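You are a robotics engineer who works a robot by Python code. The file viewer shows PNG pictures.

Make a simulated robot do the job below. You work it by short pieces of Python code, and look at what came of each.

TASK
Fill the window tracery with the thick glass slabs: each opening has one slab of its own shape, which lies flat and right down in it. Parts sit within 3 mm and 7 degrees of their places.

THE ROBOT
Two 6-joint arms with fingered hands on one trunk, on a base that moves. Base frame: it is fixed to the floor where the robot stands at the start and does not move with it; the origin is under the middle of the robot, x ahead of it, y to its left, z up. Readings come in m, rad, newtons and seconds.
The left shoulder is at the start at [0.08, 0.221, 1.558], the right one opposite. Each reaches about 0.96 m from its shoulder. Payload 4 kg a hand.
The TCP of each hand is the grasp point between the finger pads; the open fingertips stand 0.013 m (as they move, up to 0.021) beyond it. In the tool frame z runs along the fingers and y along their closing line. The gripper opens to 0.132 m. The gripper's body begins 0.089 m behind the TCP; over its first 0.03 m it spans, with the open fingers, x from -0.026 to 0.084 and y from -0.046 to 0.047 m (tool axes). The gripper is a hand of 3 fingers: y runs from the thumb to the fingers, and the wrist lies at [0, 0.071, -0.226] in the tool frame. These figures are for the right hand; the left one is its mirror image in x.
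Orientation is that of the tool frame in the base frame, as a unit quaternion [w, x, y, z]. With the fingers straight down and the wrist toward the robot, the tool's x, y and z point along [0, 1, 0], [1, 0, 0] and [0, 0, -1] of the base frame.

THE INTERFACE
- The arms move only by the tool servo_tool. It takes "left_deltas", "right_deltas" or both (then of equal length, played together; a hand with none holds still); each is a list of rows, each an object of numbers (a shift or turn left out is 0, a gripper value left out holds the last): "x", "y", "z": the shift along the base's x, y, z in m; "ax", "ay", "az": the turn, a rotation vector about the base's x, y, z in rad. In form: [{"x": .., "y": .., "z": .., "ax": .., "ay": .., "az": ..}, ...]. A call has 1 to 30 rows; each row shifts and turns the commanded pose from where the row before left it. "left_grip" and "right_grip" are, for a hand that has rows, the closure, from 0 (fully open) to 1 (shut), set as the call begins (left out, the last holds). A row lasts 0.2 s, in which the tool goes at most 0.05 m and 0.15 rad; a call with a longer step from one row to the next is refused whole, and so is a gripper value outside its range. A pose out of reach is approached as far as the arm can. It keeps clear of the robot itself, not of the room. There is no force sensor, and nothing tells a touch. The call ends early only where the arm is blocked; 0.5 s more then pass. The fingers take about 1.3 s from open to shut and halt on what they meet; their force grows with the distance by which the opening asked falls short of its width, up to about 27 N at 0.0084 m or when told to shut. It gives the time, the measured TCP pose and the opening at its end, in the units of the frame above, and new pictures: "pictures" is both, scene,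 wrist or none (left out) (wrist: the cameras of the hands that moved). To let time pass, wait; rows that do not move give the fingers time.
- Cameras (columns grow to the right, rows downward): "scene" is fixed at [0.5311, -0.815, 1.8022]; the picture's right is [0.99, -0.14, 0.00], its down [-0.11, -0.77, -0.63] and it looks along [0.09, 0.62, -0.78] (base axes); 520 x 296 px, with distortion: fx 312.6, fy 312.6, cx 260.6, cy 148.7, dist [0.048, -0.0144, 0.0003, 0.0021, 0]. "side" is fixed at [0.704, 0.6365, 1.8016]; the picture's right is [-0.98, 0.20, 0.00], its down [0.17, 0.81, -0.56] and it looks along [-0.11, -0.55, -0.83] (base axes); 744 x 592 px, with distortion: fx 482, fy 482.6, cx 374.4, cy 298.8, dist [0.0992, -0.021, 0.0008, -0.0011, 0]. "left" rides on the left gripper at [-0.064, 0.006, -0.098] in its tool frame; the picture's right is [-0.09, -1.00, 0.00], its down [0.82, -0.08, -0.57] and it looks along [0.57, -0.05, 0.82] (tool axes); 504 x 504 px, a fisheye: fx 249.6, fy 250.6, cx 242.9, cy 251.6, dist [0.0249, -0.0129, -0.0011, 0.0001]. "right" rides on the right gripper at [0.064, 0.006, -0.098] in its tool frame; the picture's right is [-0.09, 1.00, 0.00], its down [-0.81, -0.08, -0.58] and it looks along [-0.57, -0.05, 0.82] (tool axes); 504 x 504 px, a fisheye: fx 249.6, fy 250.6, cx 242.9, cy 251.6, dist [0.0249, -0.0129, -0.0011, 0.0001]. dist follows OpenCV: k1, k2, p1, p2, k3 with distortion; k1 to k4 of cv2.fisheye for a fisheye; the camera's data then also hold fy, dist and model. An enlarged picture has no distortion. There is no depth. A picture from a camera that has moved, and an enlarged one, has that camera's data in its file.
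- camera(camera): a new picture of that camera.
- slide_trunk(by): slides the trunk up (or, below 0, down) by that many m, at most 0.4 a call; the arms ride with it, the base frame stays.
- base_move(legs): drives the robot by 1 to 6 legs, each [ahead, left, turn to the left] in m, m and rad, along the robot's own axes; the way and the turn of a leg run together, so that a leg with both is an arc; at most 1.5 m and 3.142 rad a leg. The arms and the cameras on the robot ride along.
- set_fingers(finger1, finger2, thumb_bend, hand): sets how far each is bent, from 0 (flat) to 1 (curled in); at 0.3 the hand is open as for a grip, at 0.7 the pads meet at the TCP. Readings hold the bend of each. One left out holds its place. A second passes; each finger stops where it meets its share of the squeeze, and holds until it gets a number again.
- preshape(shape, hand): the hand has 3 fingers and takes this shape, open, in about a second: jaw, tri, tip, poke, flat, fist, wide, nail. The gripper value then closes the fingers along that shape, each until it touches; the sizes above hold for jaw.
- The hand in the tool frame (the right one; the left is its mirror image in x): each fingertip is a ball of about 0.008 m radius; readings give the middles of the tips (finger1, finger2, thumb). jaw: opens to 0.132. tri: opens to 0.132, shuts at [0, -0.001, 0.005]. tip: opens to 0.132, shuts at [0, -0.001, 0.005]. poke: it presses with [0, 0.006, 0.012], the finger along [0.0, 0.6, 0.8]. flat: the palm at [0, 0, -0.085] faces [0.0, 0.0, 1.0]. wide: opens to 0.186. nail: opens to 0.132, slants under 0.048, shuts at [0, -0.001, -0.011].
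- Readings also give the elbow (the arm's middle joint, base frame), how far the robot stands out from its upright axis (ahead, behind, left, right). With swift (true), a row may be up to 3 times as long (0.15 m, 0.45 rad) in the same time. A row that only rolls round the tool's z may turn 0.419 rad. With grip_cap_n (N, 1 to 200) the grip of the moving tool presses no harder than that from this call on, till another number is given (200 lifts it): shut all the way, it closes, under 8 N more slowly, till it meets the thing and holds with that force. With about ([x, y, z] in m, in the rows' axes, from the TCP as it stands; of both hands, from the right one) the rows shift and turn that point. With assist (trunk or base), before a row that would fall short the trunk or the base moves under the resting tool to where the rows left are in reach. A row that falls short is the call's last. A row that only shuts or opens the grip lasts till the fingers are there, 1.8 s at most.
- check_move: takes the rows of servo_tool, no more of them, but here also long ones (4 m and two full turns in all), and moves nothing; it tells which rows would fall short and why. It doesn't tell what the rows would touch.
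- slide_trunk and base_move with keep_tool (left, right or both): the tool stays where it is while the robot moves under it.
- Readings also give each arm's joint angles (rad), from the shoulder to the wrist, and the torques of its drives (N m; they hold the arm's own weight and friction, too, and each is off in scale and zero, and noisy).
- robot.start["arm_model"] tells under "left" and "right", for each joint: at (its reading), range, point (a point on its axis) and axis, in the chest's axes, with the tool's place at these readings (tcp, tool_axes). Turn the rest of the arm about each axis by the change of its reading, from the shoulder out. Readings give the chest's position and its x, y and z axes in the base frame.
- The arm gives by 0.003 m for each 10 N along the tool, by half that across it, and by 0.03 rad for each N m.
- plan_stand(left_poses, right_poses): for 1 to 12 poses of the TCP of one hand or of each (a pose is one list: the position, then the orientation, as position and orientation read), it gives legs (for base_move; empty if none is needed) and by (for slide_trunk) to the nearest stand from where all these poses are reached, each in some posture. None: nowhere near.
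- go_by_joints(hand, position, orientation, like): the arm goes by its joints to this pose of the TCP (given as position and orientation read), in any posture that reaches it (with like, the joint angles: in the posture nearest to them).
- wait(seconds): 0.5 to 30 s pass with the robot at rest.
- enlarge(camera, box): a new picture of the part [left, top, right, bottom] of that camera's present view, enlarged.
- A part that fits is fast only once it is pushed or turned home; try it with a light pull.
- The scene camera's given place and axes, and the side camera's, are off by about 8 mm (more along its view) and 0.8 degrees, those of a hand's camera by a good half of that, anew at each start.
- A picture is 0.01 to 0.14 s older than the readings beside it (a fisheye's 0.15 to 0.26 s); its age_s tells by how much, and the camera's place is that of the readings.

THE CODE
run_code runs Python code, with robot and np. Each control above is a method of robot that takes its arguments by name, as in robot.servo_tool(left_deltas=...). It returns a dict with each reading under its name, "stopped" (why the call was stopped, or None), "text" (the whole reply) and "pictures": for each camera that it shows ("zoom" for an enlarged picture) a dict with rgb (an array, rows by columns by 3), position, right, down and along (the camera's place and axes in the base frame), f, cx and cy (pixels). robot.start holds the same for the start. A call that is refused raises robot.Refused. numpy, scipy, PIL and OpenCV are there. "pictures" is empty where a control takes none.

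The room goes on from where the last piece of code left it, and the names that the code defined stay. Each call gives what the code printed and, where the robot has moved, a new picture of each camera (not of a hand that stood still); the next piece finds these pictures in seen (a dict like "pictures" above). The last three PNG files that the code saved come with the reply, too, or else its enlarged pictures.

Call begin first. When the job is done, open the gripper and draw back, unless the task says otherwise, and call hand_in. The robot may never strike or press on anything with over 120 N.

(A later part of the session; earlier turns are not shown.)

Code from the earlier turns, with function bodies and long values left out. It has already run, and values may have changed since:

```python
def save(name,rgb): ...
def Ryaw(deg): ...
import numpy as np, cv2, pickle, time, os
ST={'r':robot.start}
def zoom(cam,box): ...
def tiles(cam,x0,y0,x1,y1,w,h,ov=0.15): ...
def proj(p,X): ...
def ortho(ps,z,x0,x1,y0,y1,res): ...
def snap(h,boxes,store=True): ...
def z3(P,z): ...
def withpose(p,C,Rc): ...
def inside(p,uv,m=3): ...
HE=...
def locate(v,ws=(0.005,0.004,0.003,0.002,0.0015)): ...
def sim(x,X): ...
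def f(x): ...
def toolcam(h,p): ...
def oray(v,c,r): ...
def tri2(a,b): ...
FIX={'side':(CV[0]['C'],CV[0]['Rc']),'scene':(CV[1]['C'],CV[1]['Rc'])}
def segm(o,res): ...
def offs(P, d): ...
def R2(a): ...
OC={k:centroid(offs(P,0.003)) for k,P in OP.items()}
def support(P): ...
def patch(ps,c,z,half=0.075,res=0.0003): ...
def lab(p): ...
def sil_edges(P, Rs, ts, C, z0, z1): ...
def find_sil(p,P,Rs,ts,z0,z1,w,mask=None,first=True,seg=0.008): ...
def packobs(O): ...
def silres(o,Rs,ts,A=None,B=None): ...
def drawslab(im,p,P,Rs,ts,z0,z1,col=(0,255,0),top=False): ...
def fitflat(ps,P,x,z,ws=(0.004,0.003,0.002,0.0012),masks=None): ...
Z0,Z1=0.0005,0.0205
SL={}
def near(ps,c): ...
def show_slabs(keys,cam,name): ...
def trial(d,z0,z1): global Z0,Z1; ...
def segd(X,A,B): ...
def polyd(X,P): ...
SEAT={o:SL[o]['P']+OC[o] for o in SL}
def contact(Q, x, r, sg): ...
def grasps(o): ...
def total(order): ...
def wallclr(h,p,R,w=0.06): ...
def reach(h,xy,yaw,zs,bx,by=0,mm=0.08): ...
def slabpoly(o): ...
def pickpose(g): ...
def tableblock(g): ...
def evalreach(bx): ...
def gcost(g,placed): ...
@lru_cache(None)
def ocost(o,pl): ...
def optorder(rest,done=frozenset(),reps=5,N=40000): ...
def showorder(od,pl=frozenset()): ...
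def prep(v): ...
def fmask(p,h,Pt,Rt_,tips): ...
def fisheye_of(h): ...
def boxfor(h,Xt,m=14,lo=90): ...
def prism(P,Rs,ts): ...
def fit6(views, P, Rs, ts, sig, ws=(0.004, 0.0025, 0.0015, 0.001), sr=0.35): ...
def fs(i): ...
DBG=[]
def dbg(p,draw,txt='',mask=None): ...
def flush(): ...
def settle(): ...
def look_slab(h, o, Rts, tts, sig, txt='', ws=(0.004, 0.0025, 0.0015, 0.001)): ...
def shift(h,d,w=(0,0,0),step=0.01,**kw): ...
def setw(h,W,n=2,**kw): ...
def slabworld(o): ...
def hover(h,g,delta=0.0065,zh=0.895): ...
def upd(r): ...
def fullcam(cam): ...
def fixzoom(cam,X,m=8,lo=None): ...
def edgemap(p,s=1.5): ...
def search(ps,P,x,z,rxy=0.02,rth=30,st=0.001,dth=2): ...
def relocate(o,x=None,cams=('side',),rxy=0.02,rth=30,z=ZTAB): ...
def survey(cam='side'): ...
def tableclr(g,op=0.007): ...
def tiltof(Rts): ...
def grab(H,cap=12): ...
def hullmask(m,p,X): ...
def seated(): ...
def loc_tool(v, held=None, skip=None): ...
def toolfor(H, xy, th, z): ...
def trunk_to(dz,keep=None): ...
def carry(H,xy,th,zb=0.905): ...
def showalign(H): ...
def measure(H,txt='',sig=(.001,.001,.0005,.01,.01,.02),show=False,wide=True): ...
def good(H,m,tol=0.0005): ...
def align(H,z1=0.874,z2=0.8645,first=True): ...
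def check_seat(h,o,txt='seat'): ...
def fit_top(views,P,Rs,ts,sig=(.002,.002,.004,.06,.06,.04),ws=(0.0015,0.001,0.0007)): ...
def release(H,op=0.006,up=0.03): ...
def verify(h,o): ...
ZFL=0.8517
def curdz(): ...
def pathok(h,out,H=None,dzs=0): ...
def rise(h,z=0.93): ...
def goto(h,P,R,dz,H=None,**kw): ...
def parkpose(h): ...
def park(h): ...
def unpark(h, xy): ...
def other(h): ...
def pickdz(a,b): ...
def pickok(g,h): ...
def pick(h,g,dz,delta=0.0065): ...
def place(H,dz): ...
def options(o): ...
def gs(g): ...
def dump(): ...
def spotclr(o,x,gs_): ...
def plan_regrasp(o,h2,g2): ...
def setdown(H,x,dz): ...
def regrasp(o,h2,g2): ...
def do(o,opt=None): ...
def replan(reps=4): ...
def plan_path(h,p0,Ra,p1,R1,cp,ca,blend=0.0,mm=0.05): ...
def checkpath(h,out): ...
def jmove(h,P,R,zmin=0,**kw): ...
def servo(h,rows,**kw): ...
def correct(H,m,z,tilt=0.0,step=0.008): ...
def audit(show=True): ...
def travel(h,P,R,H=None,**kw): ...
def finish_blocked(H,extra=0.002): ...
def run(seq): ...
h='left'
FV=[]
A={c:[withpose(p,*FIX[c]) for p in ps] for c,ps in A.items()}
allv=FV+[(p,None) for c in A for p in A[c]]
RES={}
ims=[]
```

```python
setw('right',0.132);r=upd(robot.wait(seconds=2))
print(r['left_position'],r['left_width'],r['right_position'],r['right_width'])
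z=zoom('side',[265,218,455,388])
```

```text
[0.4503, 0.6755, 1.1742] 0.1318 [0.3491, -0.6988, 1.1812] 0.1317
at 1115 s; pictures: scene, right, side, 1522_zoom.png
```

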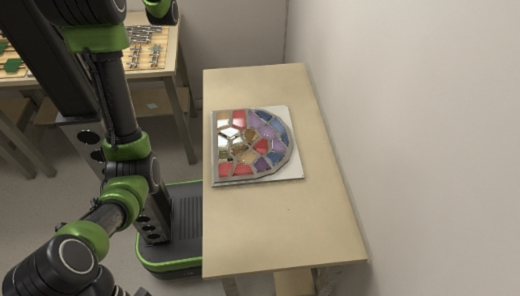

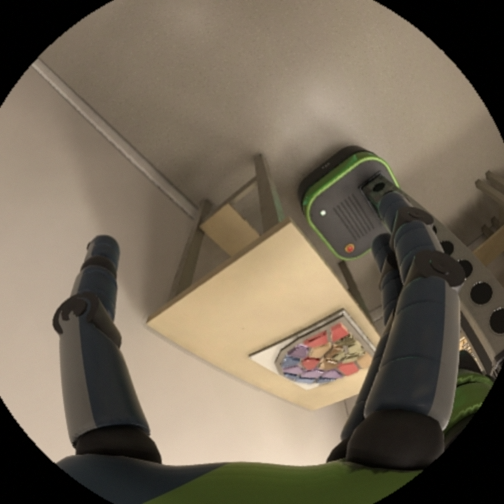

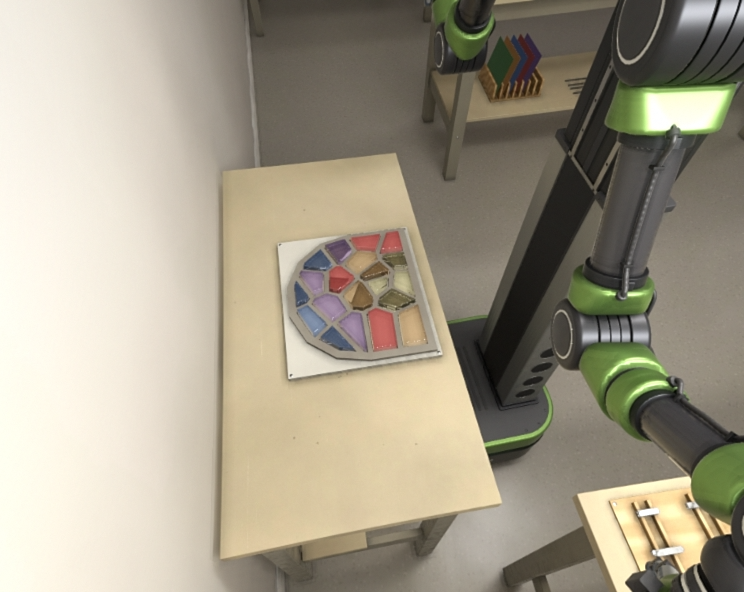

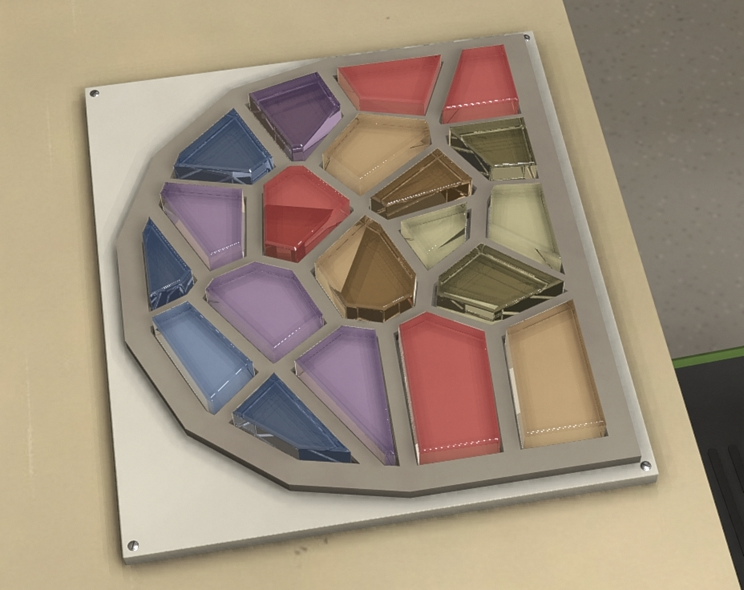

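Request:
hand_in()

```text
Handed in.
```

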